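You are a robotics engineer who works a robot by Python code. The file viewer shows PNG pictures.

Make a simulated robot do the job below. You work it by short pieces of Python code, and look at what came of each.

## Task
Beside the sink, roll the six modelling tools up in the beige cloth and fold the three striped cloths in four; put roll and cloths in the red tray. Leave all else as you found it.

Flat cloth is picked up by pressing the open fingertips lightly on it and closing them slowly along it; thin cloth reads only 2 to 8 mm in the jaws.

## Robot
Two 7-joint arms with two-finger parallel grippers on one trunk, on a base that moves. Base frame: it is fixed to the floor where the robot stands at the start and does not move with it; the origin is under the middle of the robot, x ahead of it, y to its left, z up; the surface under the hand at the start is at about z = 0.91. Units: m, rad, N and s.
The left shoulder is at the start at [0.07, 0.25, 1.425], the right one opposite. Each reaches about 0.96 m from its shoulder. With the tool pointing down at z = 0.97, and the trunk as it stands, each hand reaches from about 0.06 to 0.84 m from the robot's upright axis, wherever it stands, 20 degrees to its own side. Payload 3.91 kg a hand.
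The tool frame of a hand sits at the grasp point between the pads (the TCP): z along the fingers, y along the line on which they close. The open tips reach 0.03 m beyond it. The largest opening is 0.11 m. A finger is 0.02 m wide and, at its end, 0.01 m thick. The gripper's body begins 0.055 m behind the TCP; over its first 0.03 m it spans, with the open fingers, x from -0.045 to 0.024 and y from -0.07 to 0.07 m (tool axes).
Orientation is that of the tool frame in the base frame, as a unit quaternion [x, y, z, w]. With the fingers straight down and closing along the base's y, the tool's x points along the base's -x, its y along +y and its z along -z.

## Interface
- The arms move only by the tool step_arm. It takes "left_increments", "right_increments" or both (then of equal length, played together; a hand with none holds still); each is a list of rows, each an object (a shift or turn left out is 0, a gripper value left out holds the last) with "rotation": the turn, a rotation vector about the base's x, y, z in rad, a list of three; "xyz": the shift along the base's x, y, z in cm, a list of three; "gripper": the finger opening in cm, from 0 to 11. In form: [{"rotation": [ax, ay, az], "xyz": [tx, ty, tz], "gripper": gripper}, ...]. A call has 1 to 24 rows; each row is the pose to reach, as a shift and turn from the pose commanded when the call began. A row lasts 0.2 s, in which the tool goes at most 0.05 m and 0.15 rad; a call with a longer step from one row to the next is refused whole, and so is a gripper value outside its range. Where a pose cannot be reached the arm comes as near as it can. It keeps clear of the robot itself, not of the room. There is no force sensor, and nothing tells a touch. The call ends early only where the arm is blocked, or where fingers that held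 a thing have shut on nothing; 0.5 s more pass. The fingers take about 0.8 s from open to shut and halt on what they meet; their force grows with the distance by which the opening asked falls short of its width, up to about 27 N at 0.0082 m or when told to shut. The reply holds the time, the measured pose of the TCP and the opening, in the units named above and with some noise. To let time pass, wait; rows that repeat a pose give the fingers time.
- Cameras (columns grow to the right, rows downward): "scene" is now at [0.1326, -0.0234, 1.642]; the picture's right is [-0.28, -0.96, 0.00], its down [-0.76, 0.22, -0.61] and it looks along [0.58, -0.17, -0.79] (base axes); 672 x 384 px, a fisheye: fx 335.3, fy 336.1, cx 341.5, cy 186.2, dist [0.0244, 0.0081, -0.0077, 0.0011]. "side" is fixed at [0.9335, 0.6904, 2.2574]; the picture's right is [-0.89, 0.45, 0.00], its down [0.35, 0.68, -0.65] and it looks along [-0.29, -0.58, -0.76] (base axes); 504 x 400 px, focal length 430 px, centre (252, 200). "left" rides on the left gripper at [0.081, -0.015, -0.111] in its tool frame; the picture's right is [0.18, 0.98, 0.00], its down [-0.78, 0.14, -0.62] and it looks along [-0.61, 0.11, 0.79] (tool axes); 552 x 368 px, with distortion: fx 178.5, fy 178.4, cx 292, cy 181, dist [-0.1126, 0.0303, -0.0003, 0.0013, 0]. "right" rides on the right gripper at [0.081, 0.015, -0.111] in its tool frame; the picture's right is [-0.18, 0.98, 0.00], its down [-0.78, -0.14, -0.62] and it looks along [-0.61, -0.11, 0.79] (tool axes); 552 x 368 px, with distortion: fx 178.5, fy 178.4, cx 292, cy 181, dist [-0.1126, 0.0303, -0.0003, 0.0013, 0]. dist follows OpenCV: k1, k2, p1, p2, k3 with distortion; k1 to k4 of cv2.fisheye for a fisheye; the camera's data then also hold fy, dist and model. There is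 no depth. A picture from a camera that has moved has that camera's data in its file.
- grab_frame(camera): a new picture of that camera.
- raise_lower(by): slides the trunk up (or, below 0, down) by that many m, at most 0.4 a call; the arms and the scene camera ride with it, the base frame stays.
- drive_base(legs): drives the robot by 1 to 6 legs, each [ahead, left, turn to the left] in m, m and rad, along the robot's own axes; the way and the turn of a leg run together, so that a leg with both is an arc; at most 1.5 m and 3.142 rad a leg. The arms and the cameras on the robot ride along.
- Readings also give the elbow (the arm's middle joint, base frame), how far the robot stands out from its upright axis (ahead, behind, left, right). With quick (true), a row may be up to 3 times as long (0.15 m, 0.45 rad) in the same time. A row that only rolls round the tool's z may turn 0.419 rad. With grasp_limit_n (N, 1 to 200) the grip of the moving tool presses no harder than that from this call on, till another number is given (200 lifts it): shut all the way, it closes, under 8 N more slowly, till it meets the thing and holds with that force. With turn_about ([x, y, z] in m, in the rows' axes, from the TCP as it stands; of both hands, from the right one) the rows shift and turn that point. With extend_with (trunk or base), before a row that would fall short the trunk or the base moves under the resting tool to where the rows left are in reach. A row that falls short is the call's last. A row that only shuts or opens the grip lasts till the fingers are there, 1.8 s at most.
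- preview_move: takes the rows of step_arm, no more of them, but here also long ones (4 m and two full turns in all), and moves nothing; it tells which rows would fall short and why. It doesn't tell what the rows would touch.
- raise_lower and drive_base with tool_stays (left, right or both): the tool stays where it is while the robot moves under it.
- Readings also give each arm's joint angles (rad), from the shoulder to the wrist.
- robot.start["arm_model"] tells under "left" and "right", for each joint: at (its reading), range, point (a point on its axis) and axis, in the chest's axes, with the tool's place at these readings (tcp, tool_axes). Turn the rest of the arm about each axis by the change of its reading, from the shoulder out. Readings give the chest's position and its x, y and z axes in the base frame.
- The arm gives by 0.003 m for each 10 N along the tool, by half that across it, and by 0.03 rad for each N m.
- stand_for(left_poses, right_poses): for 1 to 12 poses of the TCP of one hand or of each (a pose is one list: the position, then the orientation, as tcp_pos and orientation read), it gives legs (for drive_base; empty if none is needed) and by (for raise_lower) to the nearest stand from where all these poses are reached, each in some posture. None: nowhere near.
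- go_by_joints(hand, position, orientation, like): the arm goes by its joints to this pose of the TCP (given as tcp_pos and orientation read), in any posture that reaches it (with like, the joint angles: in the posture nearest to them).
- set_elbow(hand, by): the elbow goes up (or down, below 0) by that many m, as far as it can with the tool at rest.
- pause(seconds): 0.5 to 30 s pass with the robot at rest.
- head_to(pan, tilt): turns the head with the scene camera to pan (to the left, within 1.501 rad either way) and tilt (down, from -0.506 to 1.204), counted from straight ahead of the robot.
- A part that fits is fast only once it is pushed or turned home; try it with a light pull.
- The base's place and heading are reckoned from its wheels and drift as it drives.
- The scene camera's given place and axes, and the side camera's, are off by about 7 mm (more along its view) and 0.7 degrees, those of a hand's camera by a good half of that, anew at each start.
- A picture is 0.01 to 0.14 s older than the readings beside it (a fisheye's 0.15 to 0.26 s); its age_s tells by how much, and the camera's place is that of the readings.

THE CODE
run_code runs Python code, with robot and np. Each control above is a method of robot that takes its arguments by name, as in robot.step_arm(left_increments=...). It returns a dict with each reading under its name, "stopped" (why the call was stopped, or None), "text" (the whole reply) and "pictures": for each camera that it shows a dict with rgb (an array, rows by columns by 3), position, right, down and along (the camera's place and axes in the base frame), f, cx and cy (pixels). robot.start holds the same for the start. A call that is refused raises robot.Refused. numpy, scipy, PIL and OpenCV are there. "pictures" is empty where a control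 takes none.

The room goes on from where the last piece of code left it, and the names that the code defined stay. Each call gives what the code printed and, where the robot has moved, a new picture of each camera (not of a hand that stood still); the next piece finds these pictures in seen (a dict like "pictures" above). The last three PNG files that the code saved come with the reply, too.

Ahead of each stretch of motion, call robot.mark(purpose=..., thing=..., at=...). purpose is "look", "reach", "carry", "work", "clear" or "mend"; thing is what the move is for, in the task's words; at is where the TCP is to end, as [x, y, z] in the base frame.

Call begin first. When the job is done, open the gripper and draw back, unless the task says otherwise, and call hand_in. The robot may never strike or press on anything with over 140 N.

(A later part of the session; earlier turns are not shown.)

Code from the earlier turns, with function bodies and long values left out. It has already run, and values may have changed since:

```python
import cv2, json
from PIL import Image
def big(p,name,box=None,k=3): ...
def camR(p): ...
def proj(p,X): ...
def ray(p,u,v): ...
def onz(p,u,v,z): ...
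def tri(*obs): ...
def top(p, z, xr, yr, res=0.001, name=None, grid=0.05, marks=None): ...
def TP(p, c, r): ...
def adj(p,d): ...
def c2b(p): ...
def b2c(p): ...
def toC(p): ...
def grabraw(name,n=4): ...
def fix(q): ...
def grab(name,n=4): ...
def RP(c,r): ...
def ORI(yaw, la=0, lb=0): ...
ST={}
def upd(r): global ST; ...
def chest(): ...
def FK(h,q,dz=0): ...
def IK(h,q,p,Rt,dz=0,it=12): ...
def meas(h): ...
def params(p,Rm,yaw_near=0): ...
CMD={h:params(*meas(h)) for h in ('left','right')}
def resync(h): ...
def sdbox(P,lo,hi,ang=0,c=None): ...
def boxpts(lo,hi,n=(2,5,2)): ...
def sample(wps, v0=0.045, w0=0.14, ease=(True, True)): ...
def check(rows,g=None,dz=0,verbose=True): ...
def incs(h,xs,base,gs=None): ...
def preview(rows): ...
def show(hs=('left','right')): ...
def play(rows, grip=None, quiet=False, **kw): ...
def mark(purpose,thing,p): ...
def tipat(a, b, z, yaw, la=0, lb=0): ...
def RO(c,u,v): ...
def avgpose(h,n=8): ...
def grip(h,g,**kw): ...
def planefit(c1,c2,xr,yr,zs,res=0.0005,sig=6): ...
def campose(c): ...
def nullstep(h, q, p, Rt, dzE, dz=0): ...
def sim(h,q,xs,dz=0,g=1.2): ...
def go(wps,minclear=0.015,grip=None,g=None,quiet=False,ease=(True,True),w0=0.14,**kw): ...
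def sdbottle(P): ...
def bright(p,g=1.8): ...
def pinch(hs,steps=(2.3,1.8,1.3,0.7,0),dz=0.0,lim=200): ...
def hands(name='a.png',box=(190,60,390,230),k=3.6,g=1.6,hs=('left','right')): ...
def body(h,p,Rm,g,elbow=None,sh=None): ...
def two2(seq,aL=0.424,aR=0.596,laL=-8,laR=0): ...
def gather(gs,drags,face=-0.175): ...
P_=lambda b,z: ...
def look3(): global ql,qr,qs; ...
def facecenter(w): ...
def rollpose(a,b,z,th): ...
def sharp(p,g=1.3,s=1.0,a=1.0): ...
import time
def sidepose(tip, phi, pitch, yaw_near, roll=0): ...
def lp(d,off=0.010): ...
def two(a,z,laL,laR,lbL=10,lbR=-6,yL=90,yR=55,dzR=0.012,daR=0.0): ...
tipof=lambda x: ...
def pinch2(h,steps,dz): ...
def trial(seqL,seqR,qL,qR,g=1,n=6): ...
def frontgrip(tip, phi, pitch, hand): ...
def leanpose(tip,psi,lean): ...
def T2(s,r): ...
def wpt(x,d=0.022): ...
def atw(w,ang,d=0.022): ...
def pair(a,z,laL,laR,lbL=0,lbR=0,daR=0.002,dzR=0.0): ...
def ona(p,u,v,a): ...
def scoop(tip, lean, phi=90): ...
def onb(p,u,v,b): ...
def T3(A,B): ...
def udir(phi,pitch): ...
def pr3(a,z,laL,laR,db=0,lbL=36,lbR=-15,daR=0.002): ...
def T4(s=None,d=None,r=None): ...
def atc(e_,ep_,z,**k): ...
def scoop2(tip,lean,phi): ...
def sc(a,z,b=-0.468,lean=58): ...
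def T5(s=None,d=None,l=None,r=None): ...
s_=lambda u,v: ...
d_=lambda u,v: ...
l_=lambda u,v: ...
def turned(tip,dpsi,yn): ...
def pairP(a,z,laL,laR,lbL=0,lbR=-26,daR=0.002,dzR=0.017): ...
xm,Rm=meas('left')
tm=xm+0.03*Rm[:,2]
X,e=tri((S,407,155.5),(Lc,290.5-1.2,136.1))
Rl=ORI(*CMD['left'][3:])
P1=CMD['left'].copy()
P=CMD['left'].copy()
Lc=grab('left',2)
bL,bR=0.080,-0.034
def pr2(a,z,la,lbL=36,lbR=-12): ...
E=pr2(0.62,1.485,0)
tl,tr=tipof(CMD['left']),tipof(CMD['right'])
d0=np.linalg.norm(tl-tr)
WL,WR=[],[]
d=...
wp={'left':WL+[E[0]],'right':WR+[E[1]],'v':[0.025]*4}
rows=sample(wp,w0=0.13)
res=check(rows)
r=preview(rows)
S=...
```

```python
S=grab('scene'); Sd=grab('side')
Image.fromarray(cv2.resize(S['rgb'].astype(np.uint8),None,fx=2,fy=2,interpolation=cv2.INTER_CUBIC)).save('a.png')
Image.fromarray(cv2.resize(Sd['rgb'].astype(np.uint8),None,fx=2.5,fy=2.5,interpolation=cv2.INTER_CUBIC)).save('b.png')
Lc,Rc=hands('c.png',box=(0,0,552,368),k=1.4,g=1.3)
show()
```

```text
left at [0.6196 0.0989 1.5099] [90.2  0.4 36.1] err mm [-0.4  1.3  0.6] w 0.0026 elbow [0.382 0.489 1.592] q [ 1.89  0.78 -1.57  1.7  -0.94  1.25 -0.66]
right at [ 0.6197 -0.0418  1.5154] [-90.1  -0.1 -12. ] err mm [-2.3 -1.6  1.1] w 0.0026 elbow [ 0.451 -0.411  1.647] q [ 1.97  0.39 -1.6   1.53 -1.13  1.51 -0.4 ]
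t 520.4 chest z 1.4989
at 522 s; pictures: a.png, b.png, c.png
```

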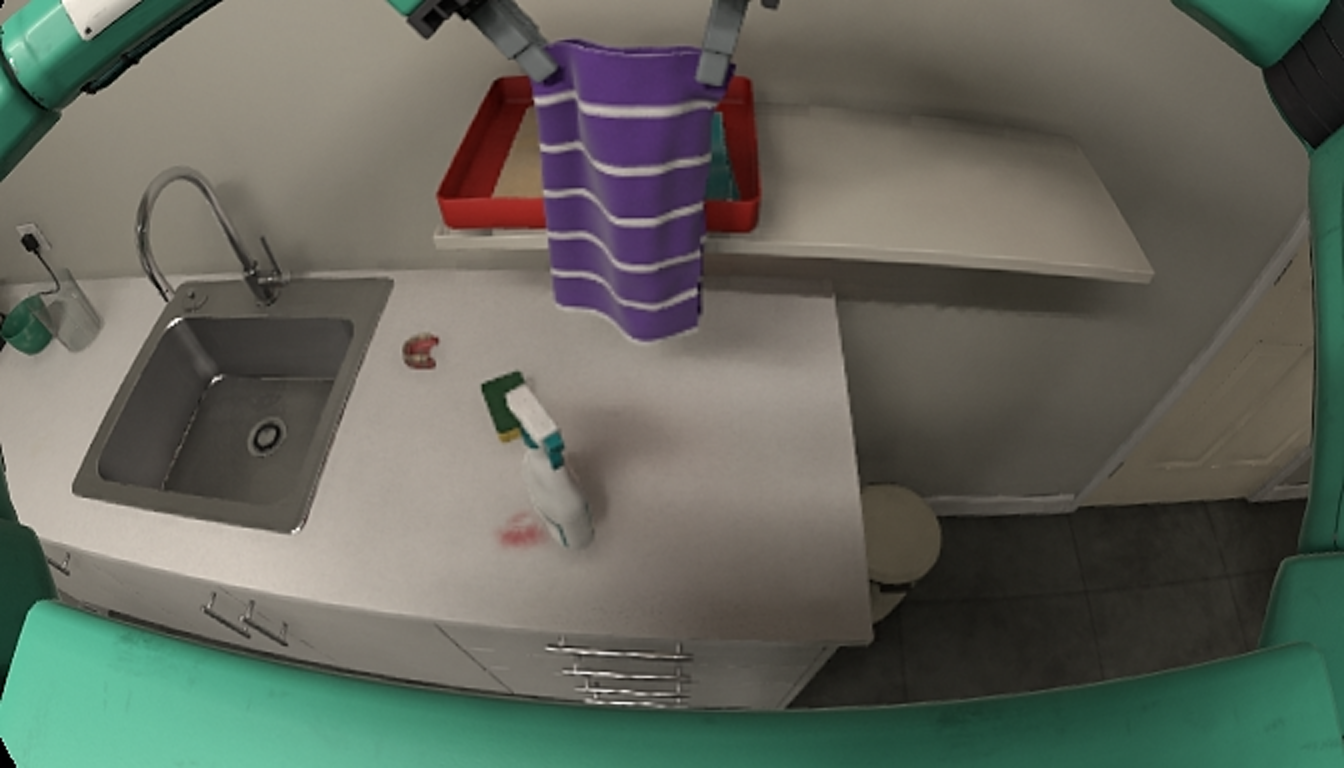

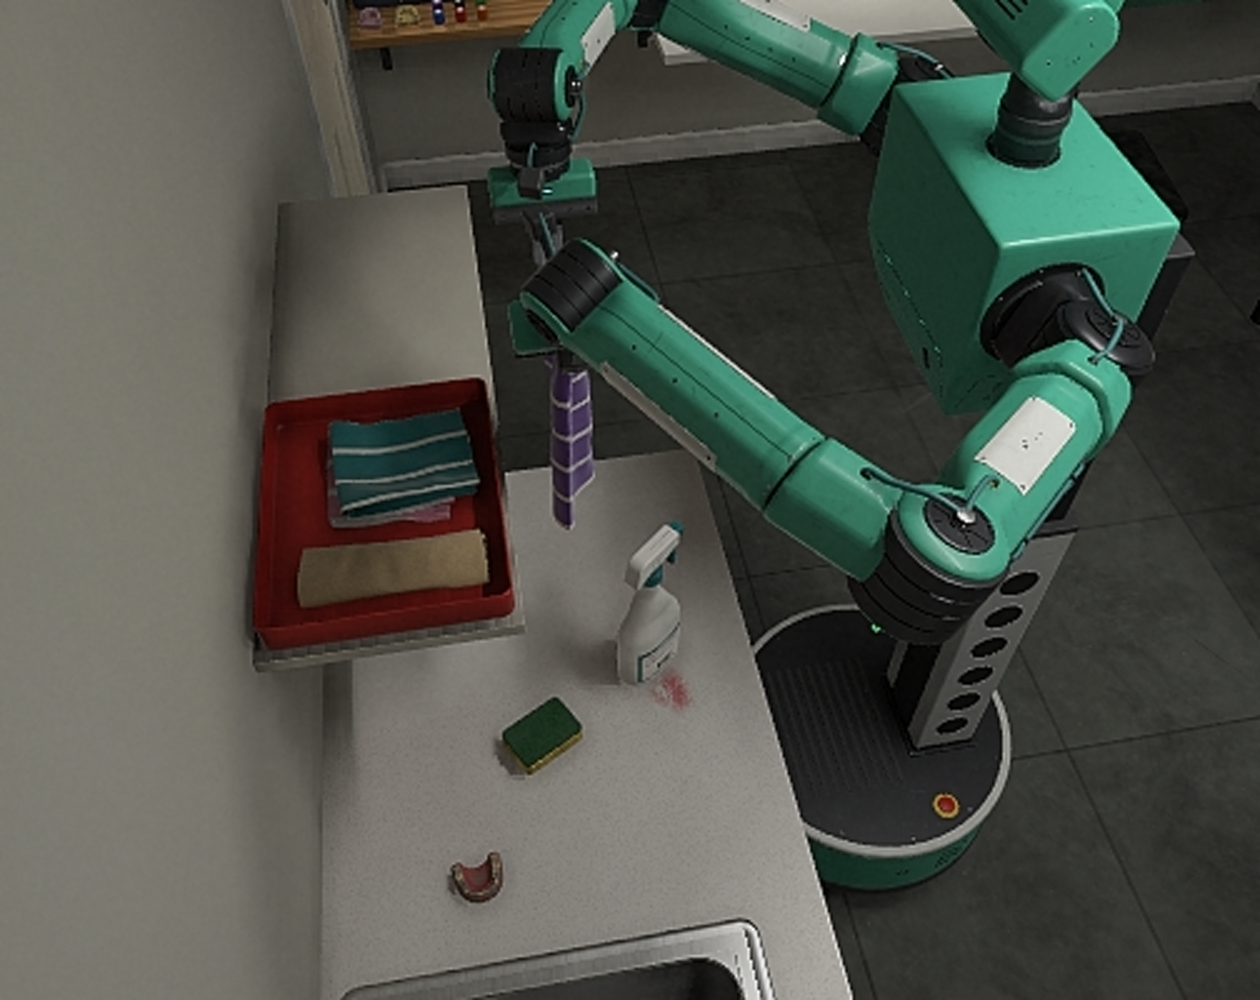

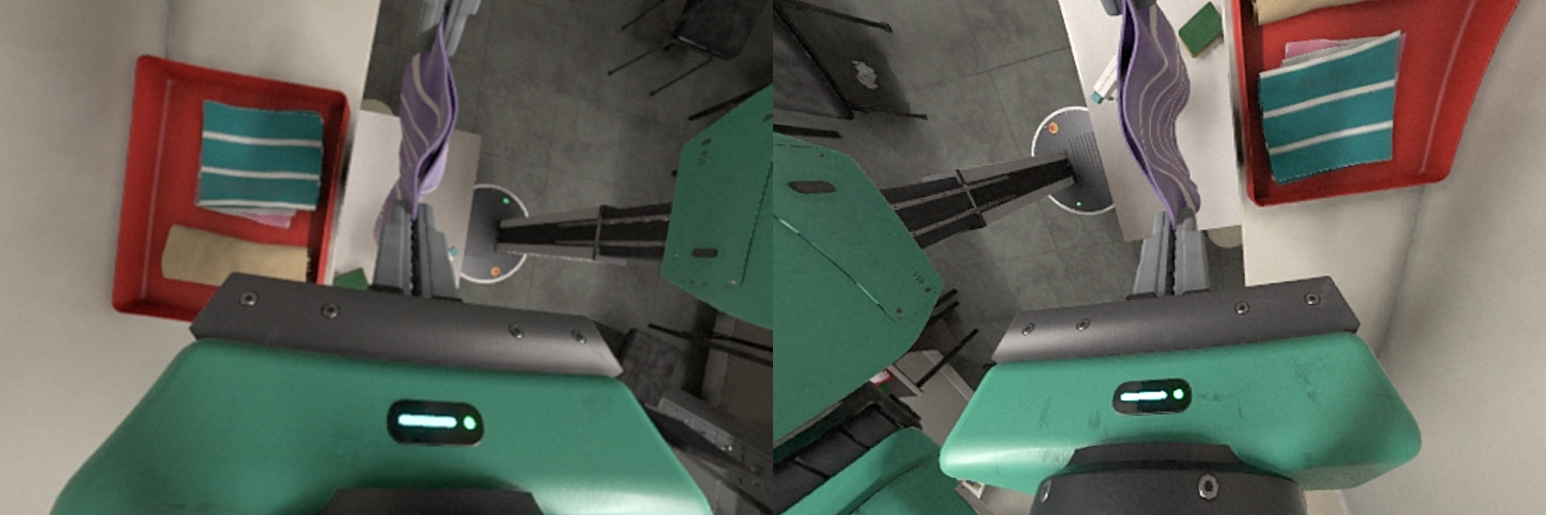

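```python
bL,bR=0.082,-0.039
pts=[(0.66,1.492,-4),(0.73,1.492,-12)]
W=[pr2(*p) for p in pts]
wps={'left':[w[0] for w in W],'right':[w[1] for w in W],'v':[0.025,0.025]}
rows=sample(wps,w0=0.11); res=check(rows); r=preview(rows)
if 'every row' in r['text'] and all(v[0]>0.012 for k,v in res.items() if k[1] not in('counter','tray')):
    mark('carry','purple striped cloth',W[-1][0])
    play(rows)
    S=grab('scene'); Sd=grab('side')
    big(S,'a.png',(190,0,460,200),4.5)
    big(Sd,'b.png',(80,60,300,280),4.5)
    Lc,Rc=hands('c.png',box=(100,0,460,260),k=2.2,g=1.3)
```

```text
left rows 6 ik err 0.0001 lim 0.76 q [ 1.86  0.66 -1.58  1.42 -1.06  1.17 -0.82] elbow [0.416 0.452 1.591]
right rows 6 ik err 0.0002 lim 0.49 q [ 1.95  0.3  -1.64  1.26 -1.29  1.43 -0.6 ] elbow [ 0.466 -0.376  1.641]
{'arms': (0.025, 'cam', 'cam', 0)}
every row is in reach
left at [0.7237 0.1008 1.5158] [ 90.  -11.7  36.1] err mm [-0.4  1.3  0.1] w 0.0026 elbow [0.411 0.455 1.593] q [ 1.86  0.67 -1.58  1.45 -1.07  1.17 -0.81]
right at [ 0.7243 -0.0467  1.5217] [-90.1 -11.9 -11.8] err mm [-1.6 -1.5  1. ] w 0.0026 elbow [ 0.462 -0.381  1.647] q [ 1.96  0.31 -1.65  1.28 -1.29  1.43 -0.58]
t 523.7 chest z 1.4999
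at 524 s; pictures: scene, right, left, side, a.png, b.png, c.png
```

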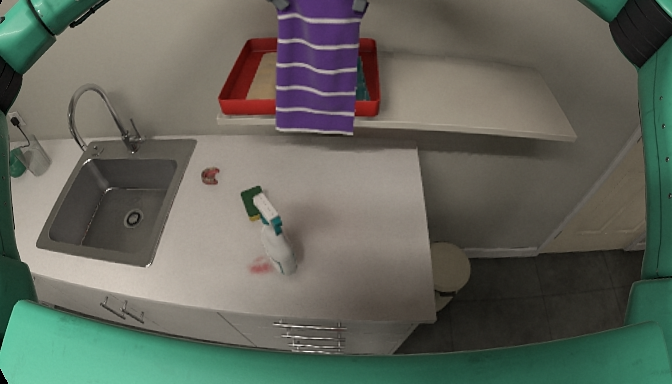

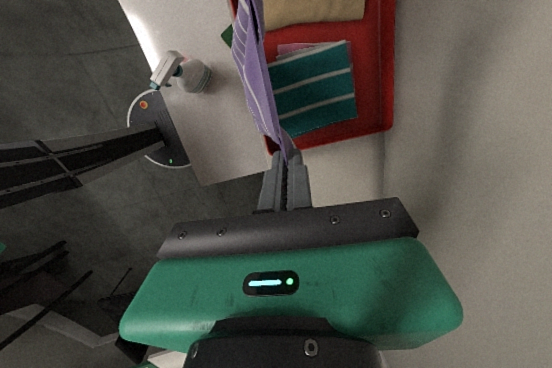

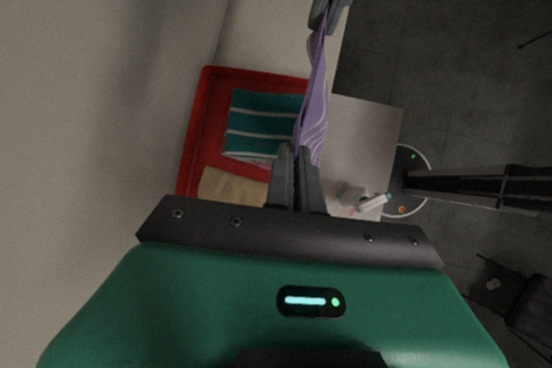

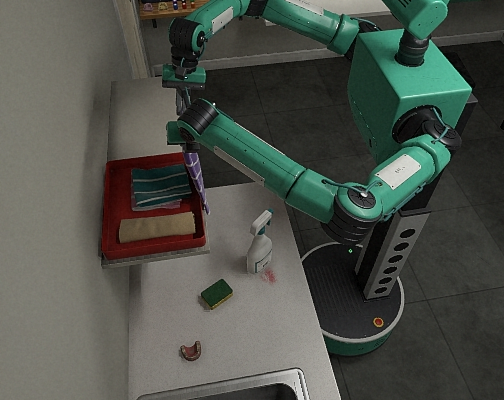

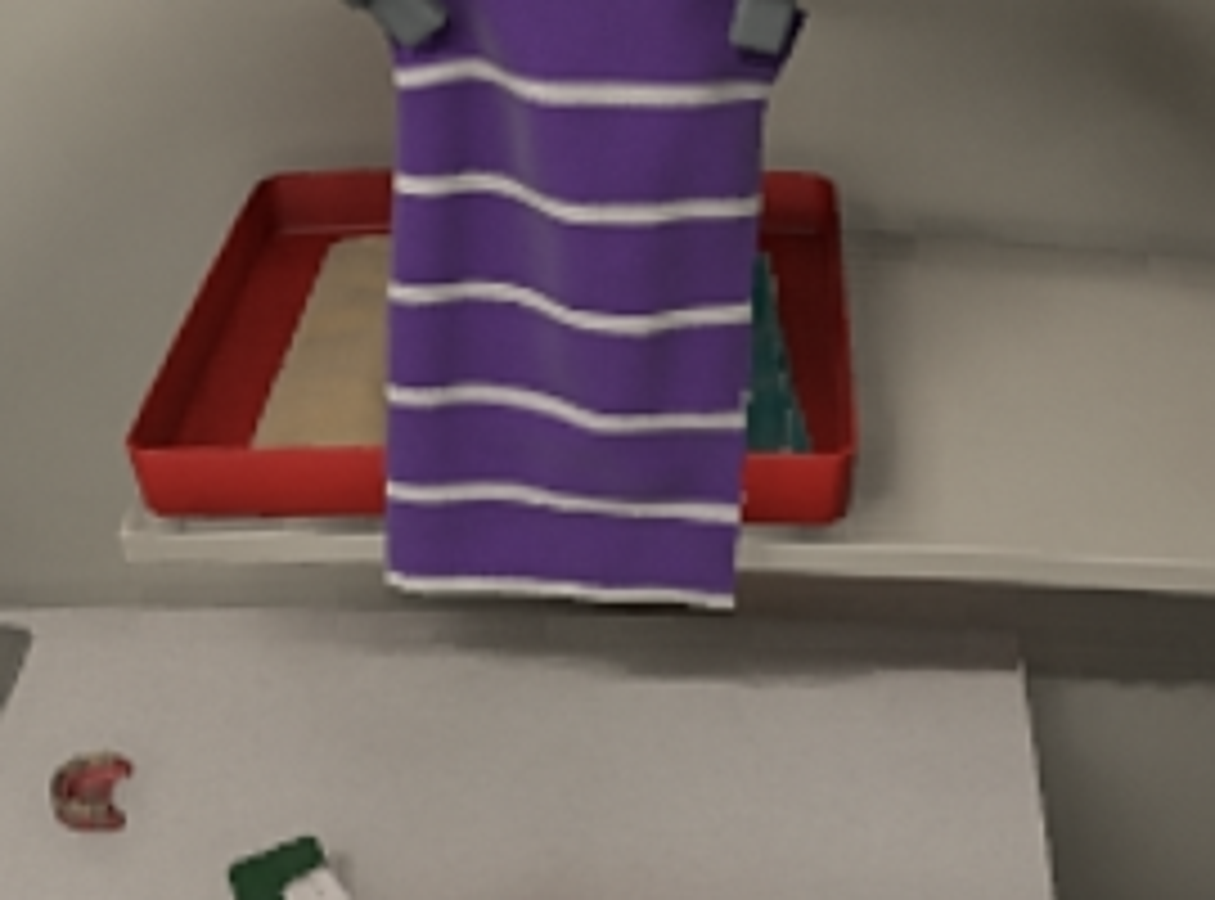

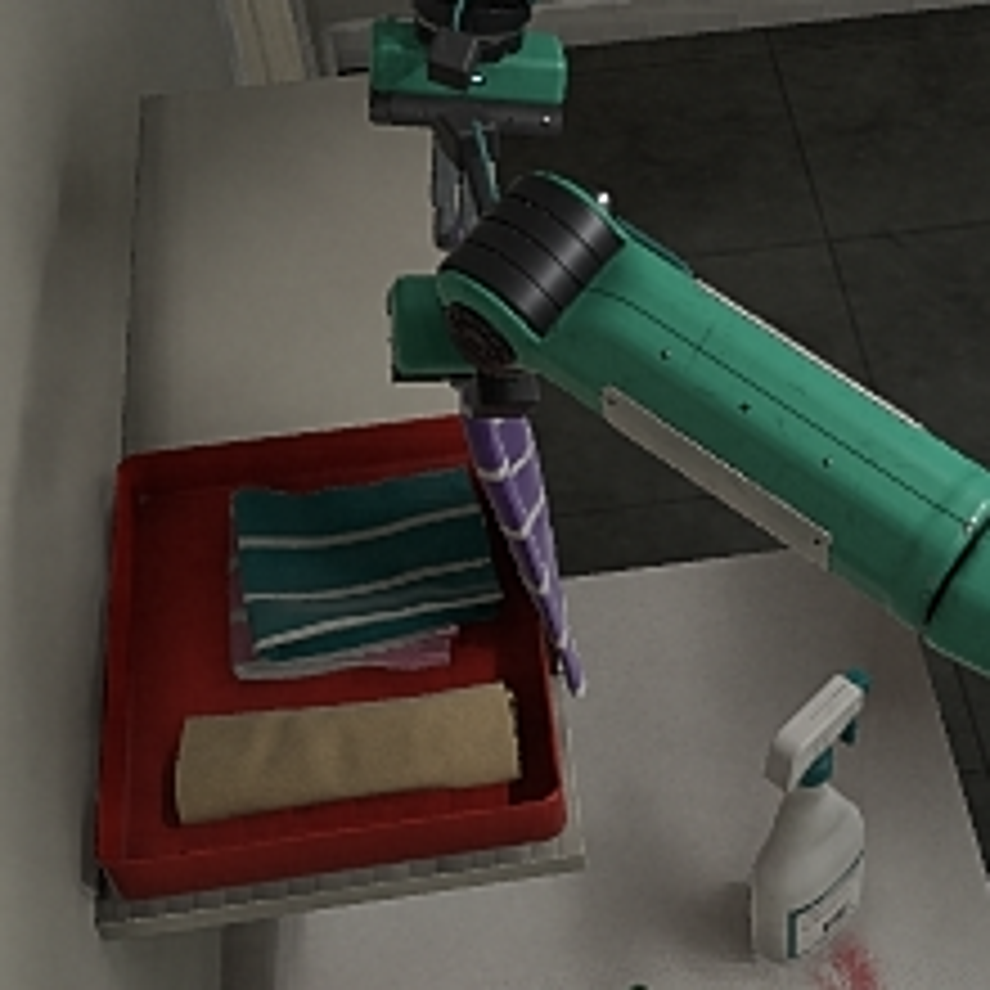

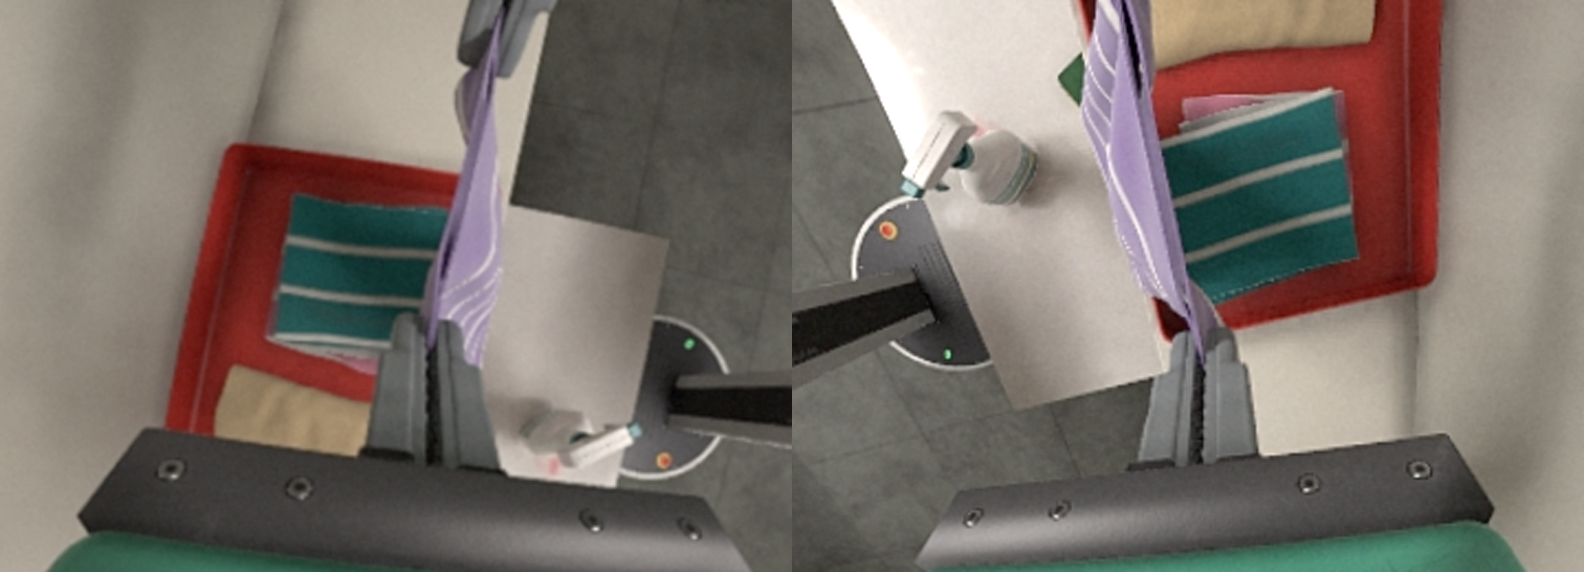

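```python
def px(x,y,box=(190,0),k=4.5): return (box[0]+(x+0.5)/k-0.5, box[1]+(y+0.5)/k-0.5)
```

```text
at 524 s; pictures: none, as the robot has not moved
```

```python
def ona(p,u,v,a):
    d=ray(p,u,v); return p['position']+d*(a-p['position'][0])/d[0]
for n,(x,y),a in [('BL',(387,582),0.69),('BR',(733,606),0.69),('rimL',(386,450),0.70),('rimR',(744,455),0.70),('topL',(395,75),0.725),('topR',(768,92),0.725),('trayFL',(130,442),0.705),('trayFR',(855,455),0.705)]:
    print(n,ona(S,*px(x,y),a).round(3))
top(Rc,1.278,(0.68,1.0),(-0.12,0.27),0.0005,'a.png')
top(Lc,1.278,(0.68,1.0),(-0.12,0.27),0.0005,'b.png');
```

```text
BL [0.69  0.124 1.227]
BR [ 0.69  -0.043  1.216]
rimL [0.7   0.117 1.3  ]
rimR [ 0.7   -0.045  1.3  ]
topL [0.725 0.098 1.472]
topR [ 0.725 -0.049  1.465]
trayFL [0.705 0.241 1.303]
trayFR [ 0.705 -0.095  1.299]
at 524 s; pictures: a.png, b.png
```

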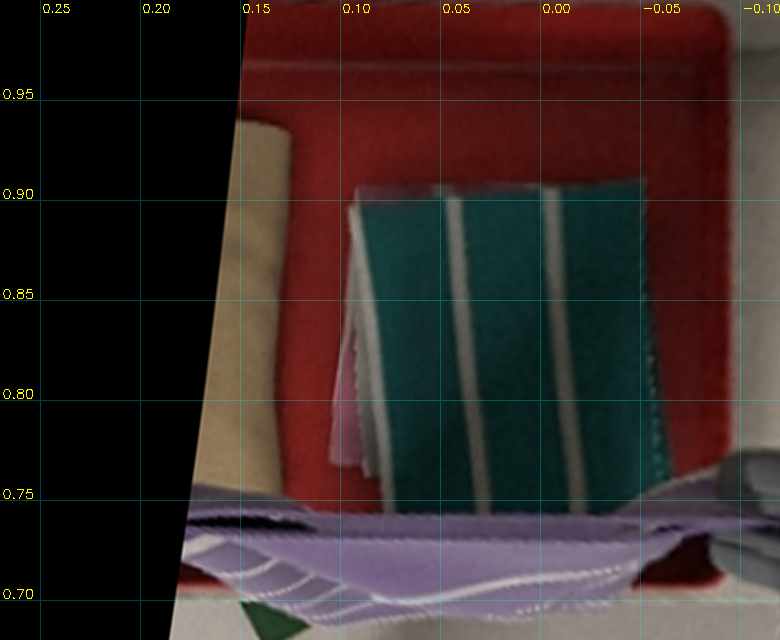

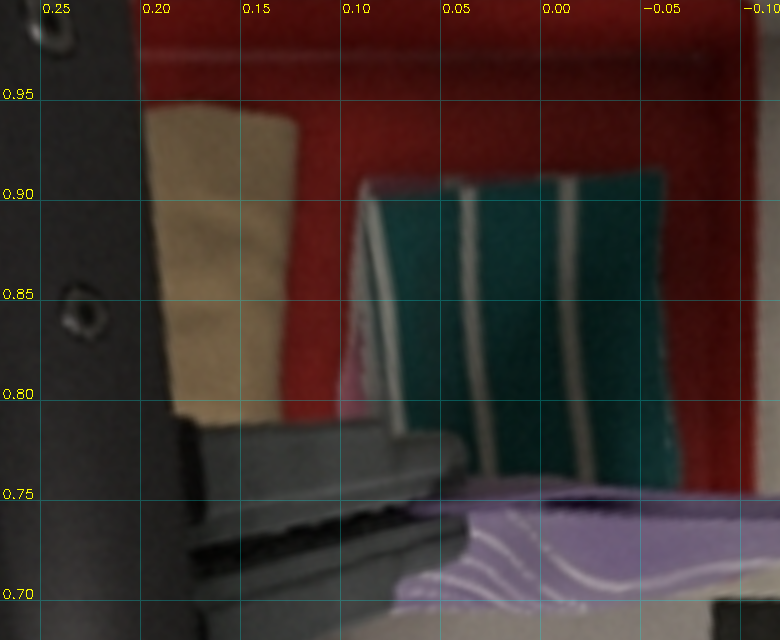

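```python
def pr4(a,z,laL,laR,db=0,daR=0.002,dzR=0,lbL=36,lbR=-13): return tipat(a,bL+db,z,90,laL,lbL),tipat(a+daR,bR+db,z+dzR,-90,laR,lbR)
bL,bR=0.083,-0.040
W=[pr4(0.755,1.486,-15,-15,-0.009,0.003,0.005),pr4(0.80,1.472,-20,-20,-0.013,0.004,0.005),pr4(0.855,1.452,-26,-26,-0.013,0.005,0.005),pr4(0.893,1.438,-30,-30,-0.013,0.005,0.004)]
wps={'left':[w[0] for w in W],'right':[w[1] for w in W],'v':[0.02,0.022,0.02,0.015]}
rows=sample(wps,w0=0.11); res=check(rows); r=preview(rows)
if 'every row' in r['text'] and all(v[0]>0.012 for k,v in res.items() if k[1] not in('counter','tray')):
    mark('carry','purple striped cloth',W[-1][0])
    play(rows)
    S=grab('scene'); Sd=grab('side'); Lc=grab('left'); Rc=grab('right')
    big(S,'a.png',(190,0,460,200),4.5)
    big(Sd,'b.png',(80,60,300,280),4.5)
    Image.fromarray(np.hstack([top(bright(c,1.4),1.282,(0.68,1.0),(-0.12,0.27),0.0005) for c in (Lc,Rc)])).save('c.png')
```

```text
left rows 10 ik err 0.0002 lim 0.84 q [ 1.7   0.43 -1.58  1.   -1.21  0.9  -1.09] elbow [0.469 0.374 1.548]
right rows 10 ik err 0.0002 lim 0.56 q [ 1.81  0.16 -1.7   0.85 -1.5   1.11 -0.85] elbow [ 0.492 -0.32   1.591]
{'arms': (0.031, 'cam', 'cam', 8)}
every row is in reach
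left at [0.8787 0.0877 1.4591] [ 90.  -29.7  36.3] err mm [-0.3  0.9  0.6] w 0.0026 elbow [0.464 0.379 1.551] q [ 1.71  0.45 -1.57  1.03 -1.22  0.9  -1.07]
right at [ 0.881  -0.0611  1.4683] [-90.3 -30.2 -12.9] err mm [-2.1 -1.7  1.1] w 0.0026 elbow [ 0.488 -0.331  1.594] q [ 1.82  0.18 -1.69  0.9  -1.53  1.11 -0.8 ]
t 526.4 chest z 1.4997
at 527 s; pictures: scene, right, left, side, a.png, b.png, c.png
```

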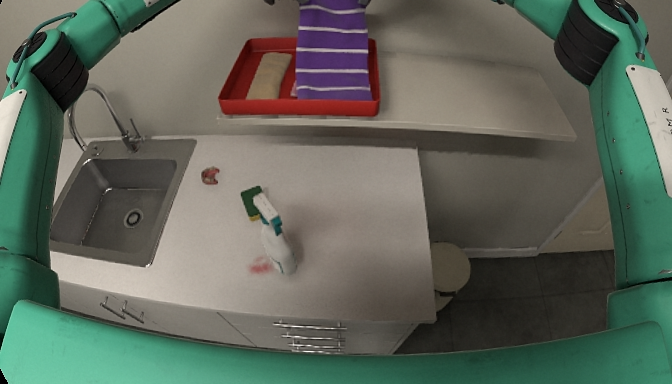

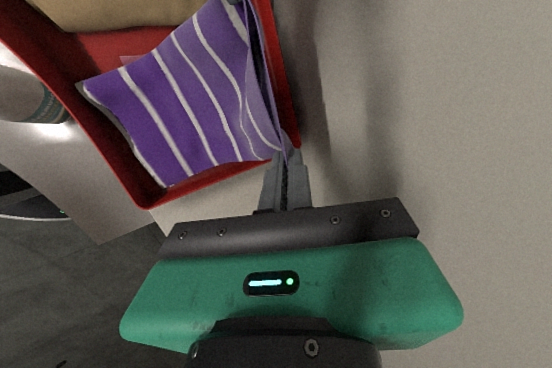

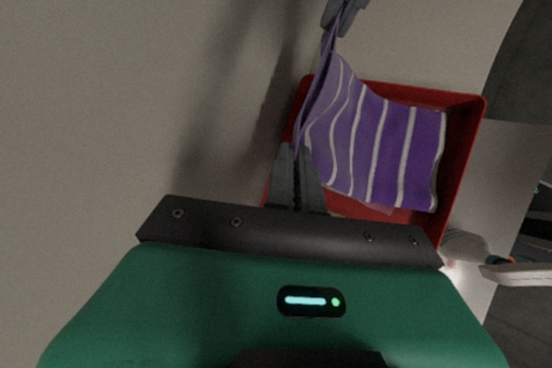

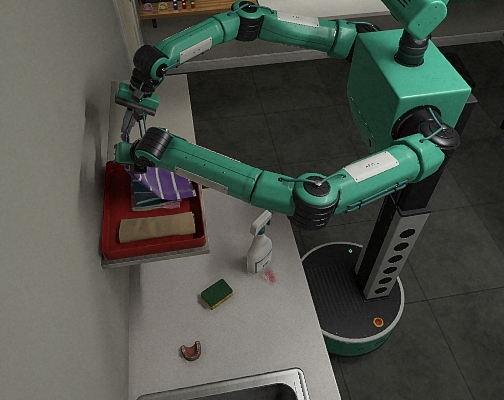

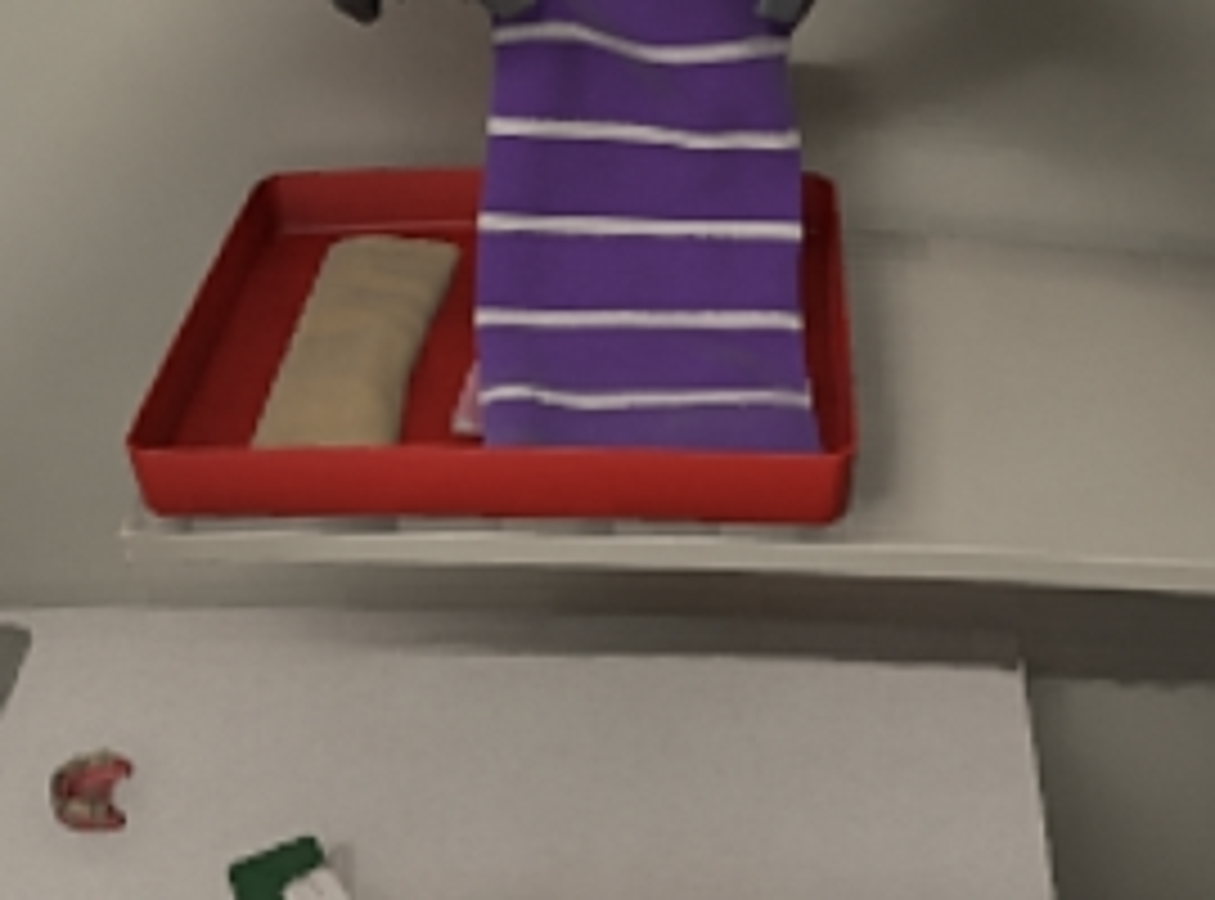

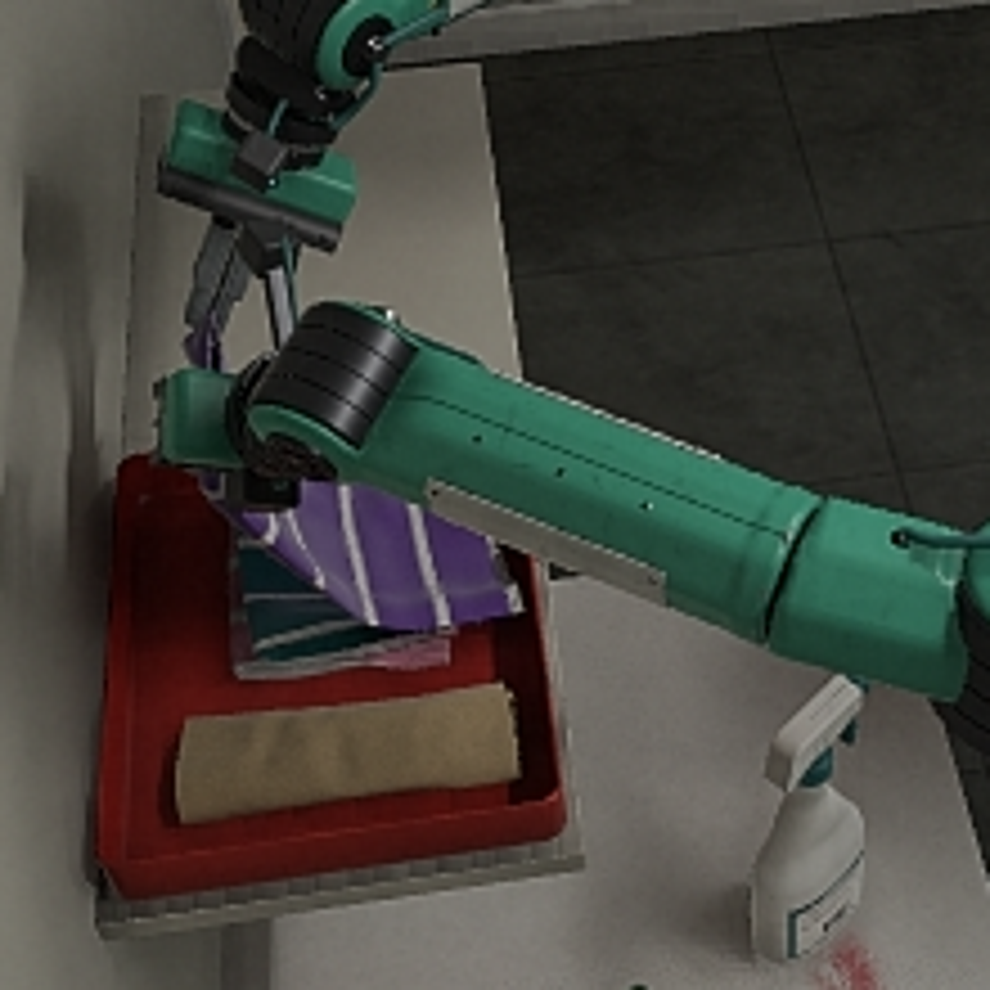

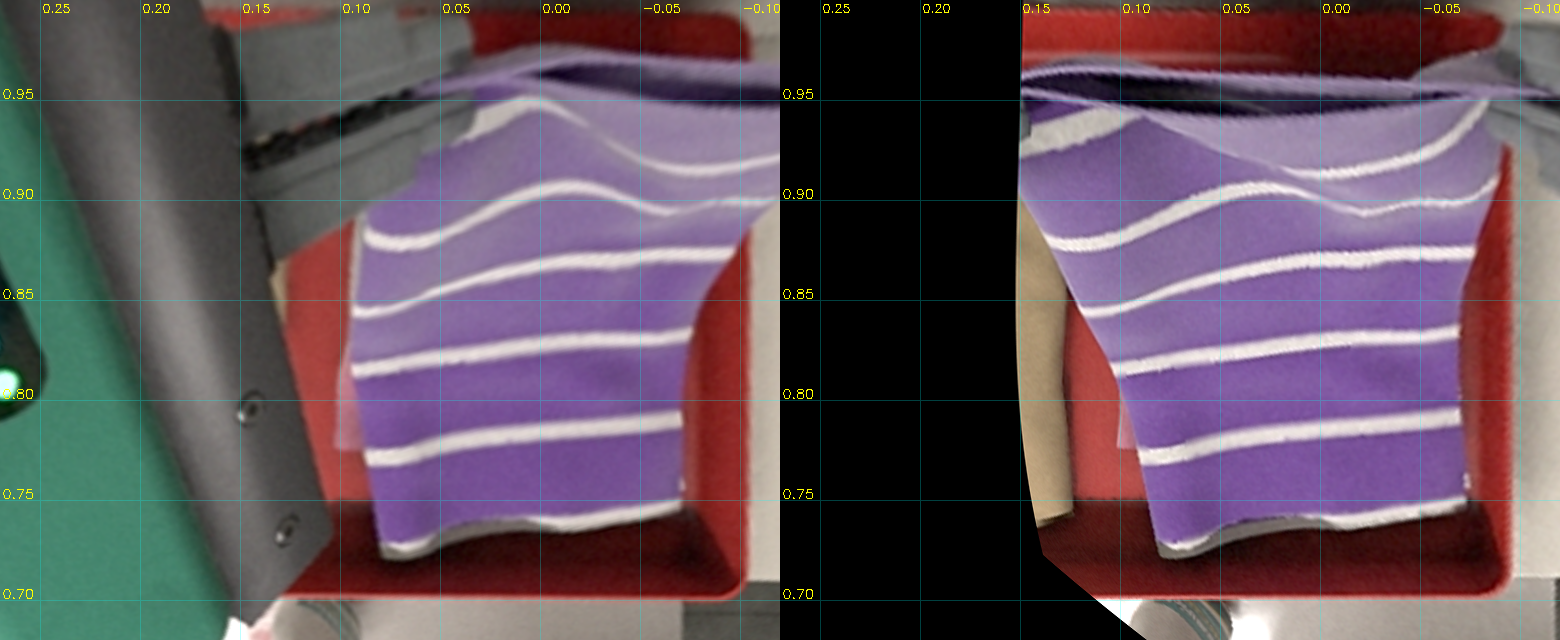

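```python
W=[pr4(0.922,1.437,-32,-32,-0.015,-0.002,0.002)]
wps={'left':[w[0] for w in W],'right':[w[1] for w in W],'v':[0.012]}
rows=sample(wps,w0=0.11); res=check(rows); r=preview(rows)
if 'every row' in r['text'] and all(v[0]>0.012 for k,v in res.items() if k[1] not in('counter','tray')):
    mark('work','purple striped cloth',W[-1][0])
    play(rows)
    S=grab('scene'); Sd=grab('side'); Lc=grab('left'); Rc=grab('right')
    big(S,'a.png',(190,0,460,200),4.5)
    big(Sd,'b.png',(80,60,300,280),4.5)
    Image.fromarray(np.hstack([top(bright(c,1.4),1.282,(0.68,1.0),(-0.12,0.27),0.0005) for c in (Lc,Rc)])).save('c.png')
```

```text
left rows 4 ik err 0.0001 lim 0.77 q [ 1.68  0.36 -1.55  0.86 -1.2   0.9  -1.17] elbow [0.48  0.348 1.542]
right rows 4 ik err 0.0002 lim 0.52 q [ 1.78  0.12 -1.68  0.75 -1.52  1.08 -0.9 ] elbow [ 0.496 -0.304  1.582]
{('left', 'wall'): (0.033, 'body', 3), ('right', 'wall'): (0.042, 'body', 3), 'arms': (0.03, 'cam', 'cam', 2)}
every row is in reach
left at [0.9073 0.085  1.4571] [ 90.1 -31.7  36. ] err mm [0.2 0.3 0.1] w 0.0026 elbow [0.475 0.353 1.545] q [ 1.69  0.38 -1.55  0.9  -1.21  0.9  -1.16]
right at [ 0.9027 -0.0635  1.4644] [-90.  -32.1 -13. ] err mm [-1.5 -2.1  0.7] w 0.0026 elbow [ 0.492 -0.316  1.587] q [ 1.8   0.14 -1.69  0.81 -1.53  1.08 -0.87]
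t 528.3 chest z 1.4998
at 528 s; pictures: scene, right, left, side, a.png, b.png, c.png
```

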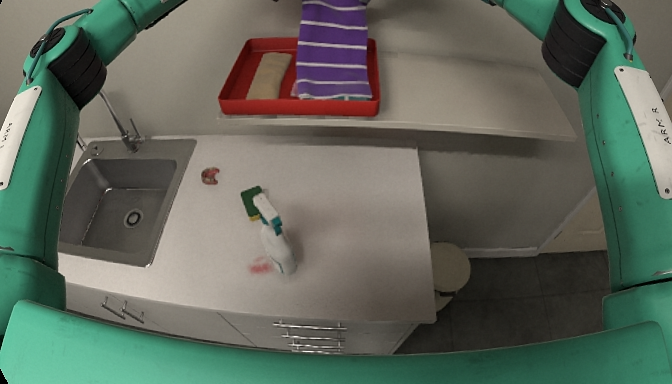

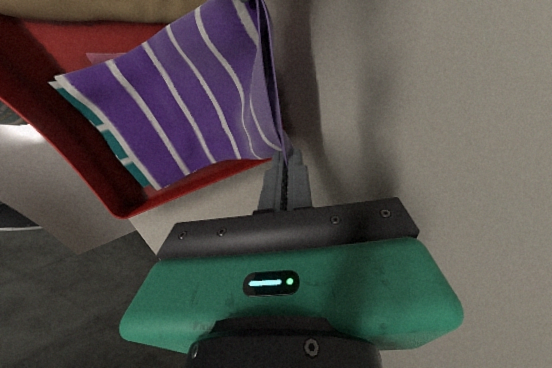

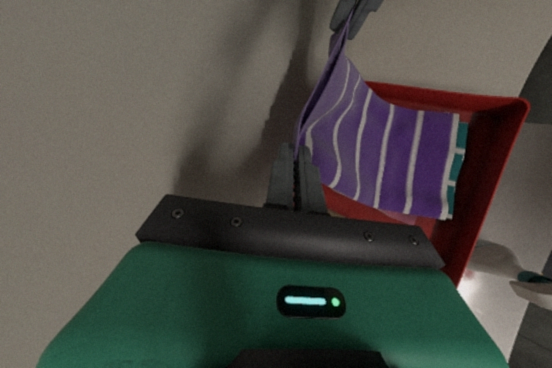

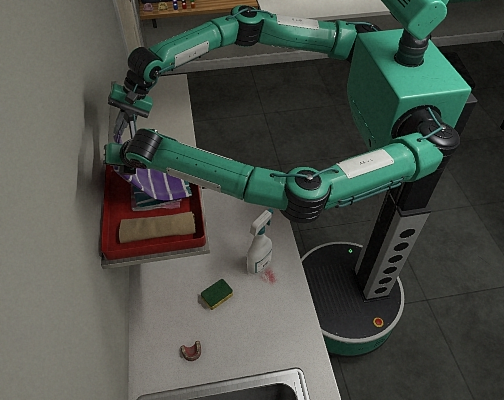

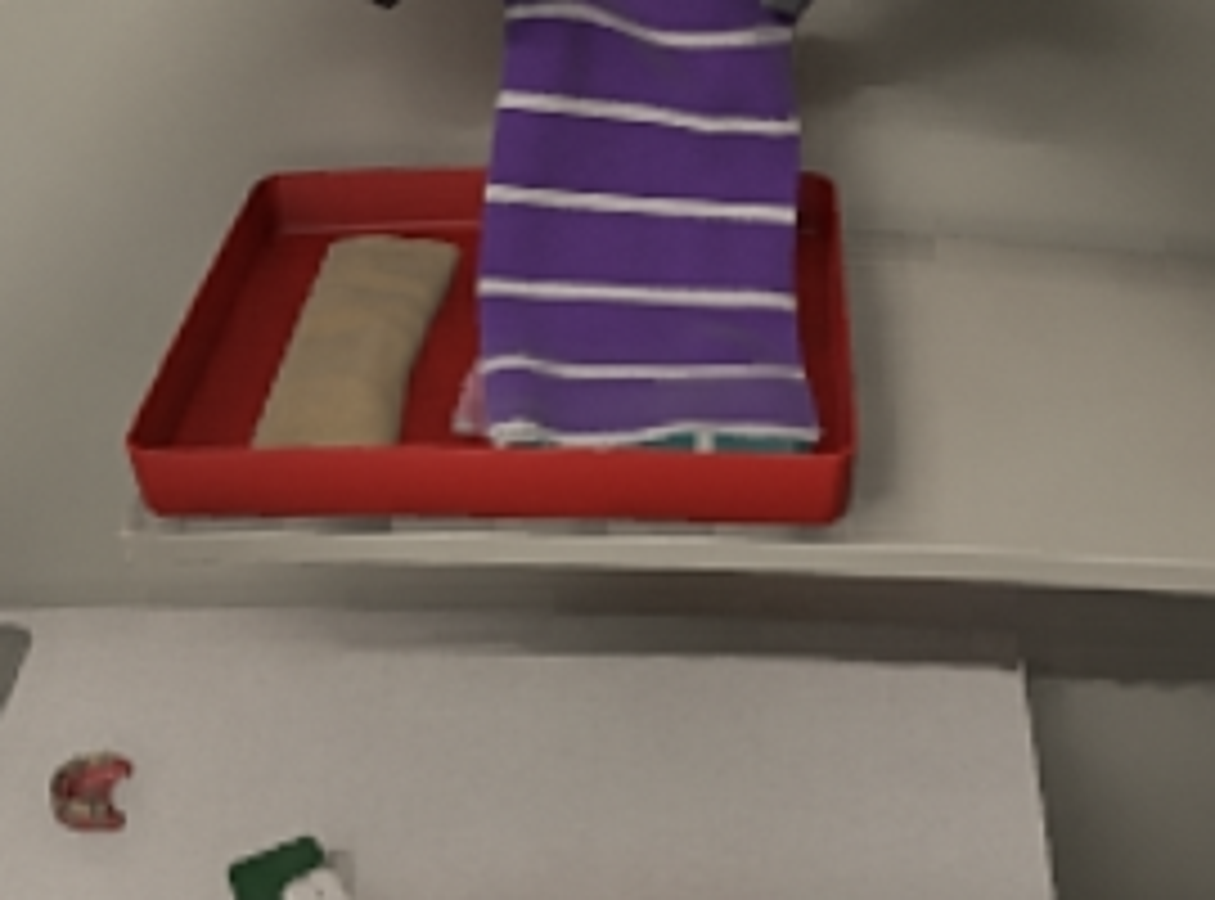

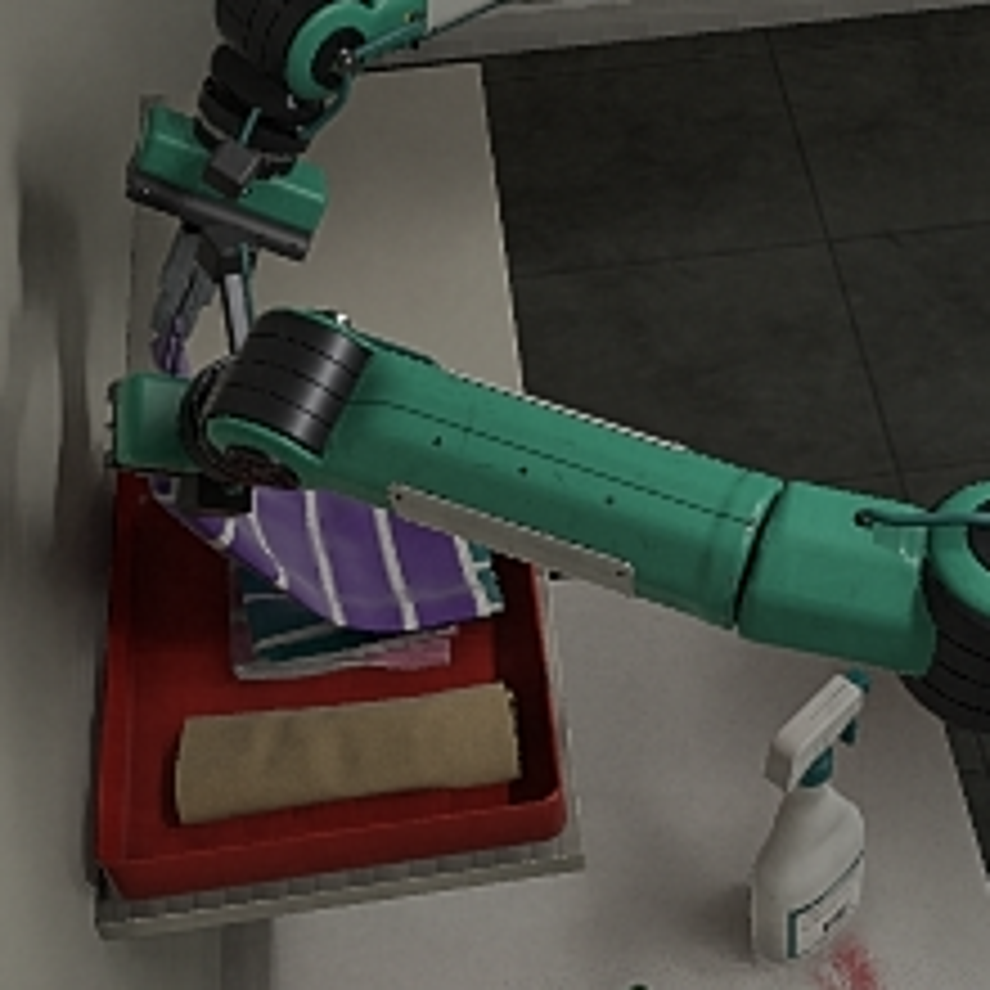

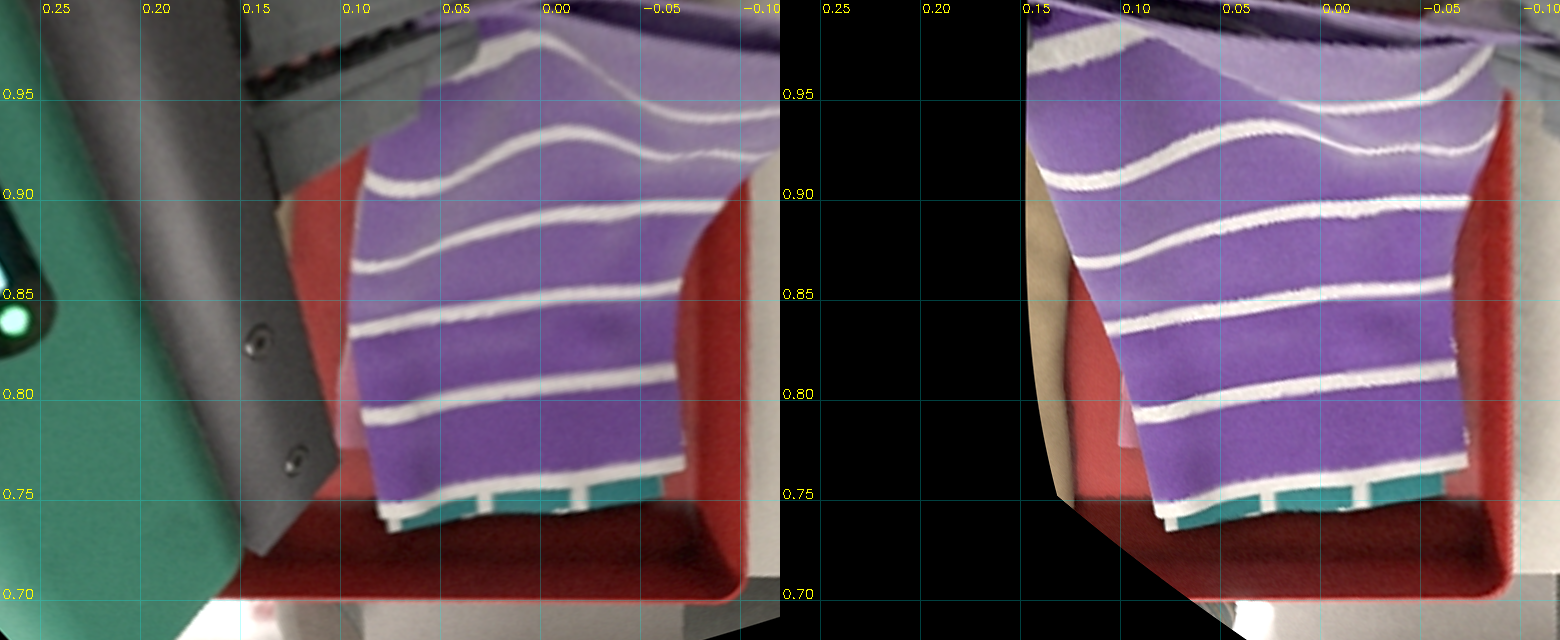

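```python
def p2(x,y): return ((x+0.5)/2-0.5,(y+0.5)/2-0.5)
for n,(x,y) in dict(Ltip=(543,74),Ltop=(562,42),Lstripe=(540,98),Rtip=(712,85),Rtop=(698,48),Rstripe=(708,105),Redge=(733,66),Ledge=(533,85)).items():
    print(n,ona(S,*p2(x,y),0.615).round(3))
def tp(c,x,y,z=1.282,off=0):
    P=np.array([[1.0-y*0.0005,0.27-(x-off)*0.0005,z]]); return (c,*proj(c,P)[0])
for n,(l,r) in dict(endL=((379,518),(1156,518)),endR=((685,469),(1467,467)),s1L=((362,417),(1133,416)),s1R=((675,371),(1455,369)),s2L=((349,333),(1104,330)),s2R=((681,286),(1451,282)),s3L=((352,266),(1074,262)),s3R=((722,206),(1469,202)),tealL=((388,531),(1167,531)),tealR=((662,496),(1444,494))).items():
    print(n,tri(tp(Lc,*l),tp(Rc,*r,off=780)))
```

```text
Ltip [0.615 0.085 1.487]
Ltop [0.615 0.068 1.513]
Lstripe [0.615 0.089 1.466]
Rtip [ 0.615 -0.04   1.478]
Rtop [ 0.615 -0.029  1.508]
Rstripe [ 0.615 -0.038  1.46 ]
Redge [ 0.615 -0.055  1.494]
Ledge [0.615 0.093 1.478]
endL (array([0.7428, 0.0806, 1.2868]), [0.0, 0.0])
endR (array([ 0.7649, -0.0743,  1.2783]), [0.0005, 0.0005])
s1L (array([0.7947, 0.0889, 1.2961]), [0.0003, 0.0003])
s1R (array([ 0.815 , -0.0675,  1.2818]), [0.0005, 0.0005])
s2L (array([0.8366, 0.0944, 1.318 ]), [0.0007, 0.0007])
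s2R (array([ 0.8578, -0.0624,  1.2974]), [0.001, 0.001])
s3L (array([0.8645, 0.0921, 1.354 ]), [0.0009, 0.0009])
s3R (array([ 0.8912, -0.064 ,  1.3277]), [0.0009, 0.0009])
tealL (array([0.7352, 0.0761, 1.2836]), [0.0, 0.0])
tealR (array([ 0.7513, -0.0627,  1.2783]), [0.0005, 0.0005])
at 528 s; pictures: none, as the robot has not moved
```

```python
LP=[(0.919,0.077,1.421,92,-32),(0.903,0.084,1.409,94,-31),(0.864,0.084,1.402,95,-27),(0.825,0.079,1.380,95,-22),(0.794,0.075,1.347,95,-17),(0.774,0.072,1.313,95,-14)]
RP=[(0.927,-0.046,1.416,-88,-32),(0.920,-0.038,1.401,-86,-31),(0.883,-0.037,1.393,-85,-27),(0.844,-0.042,1.371,-85,-22),(0.813,-0.046,1.338,-85,-19),(0.793,-0.049,1.303,-85,-18)]
wps={'left':[tipat(*p,36) for p in LP],'right':[tipat(*p,-15) for p in RP],'v':[0.014,0.016,0.022,0.022,0.02,0.014]}
print([round(float(np.linalg.norm(np.array(l[:3])-np.array(r[:3]))),4) for l,r in zip(LP,RP)])
rows=sample(wps,w0=0.11); res=check(rows); r=preview(rows)
print({k:v for k,v in res.items() if v[0]<0.08})
```

```text
[0.1234, 0.1234, 0.1228, 0.1228, 0.1228, 0.1229]
left rows 13 ik err 0.0001 lim 0.77 q [ 1.6   0.61 -1.66  1.37 -1.19  0.92 -0.86] elbow [0.44  0.437 1.507]
right rows 13 ik err 0.0002 lim 0.50 q [ 1.68  0.33 -1.75  1.27 -1.53  1.07 -0.7 ] elbow [ 0.489 -0.388  1.539]
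{('left', 'tray'): (0.033, 'finger', 12), ('left', 'wall'): (0.033, 'body', 0), ('right', 'shelf'): (0.044, 'tip', 12), ('right', 'tray'): (0.022, 'finger', 12), ('right', 'wall'): (0.034, 'body', 1), 'arms': (0.033, 'cam', 'cam', 0)}
every row is in reach
{('left', 'shelf'): (0.052, 'tip', 12), ('left', 'tray'): (0.033, 'finger', 12), ('left', 'wall'): (0.033, 'body', 0), ('right', 'shelf'): (0.044, 'tip', 12), ('right', 'tray'): (0.022, 'finger', 12), ('right', 'wall'): (0.034, 'body', 1), 'arms': (0.033, 'cam', 'cam', 0)}
at 528 s; pictures: scene, side
```

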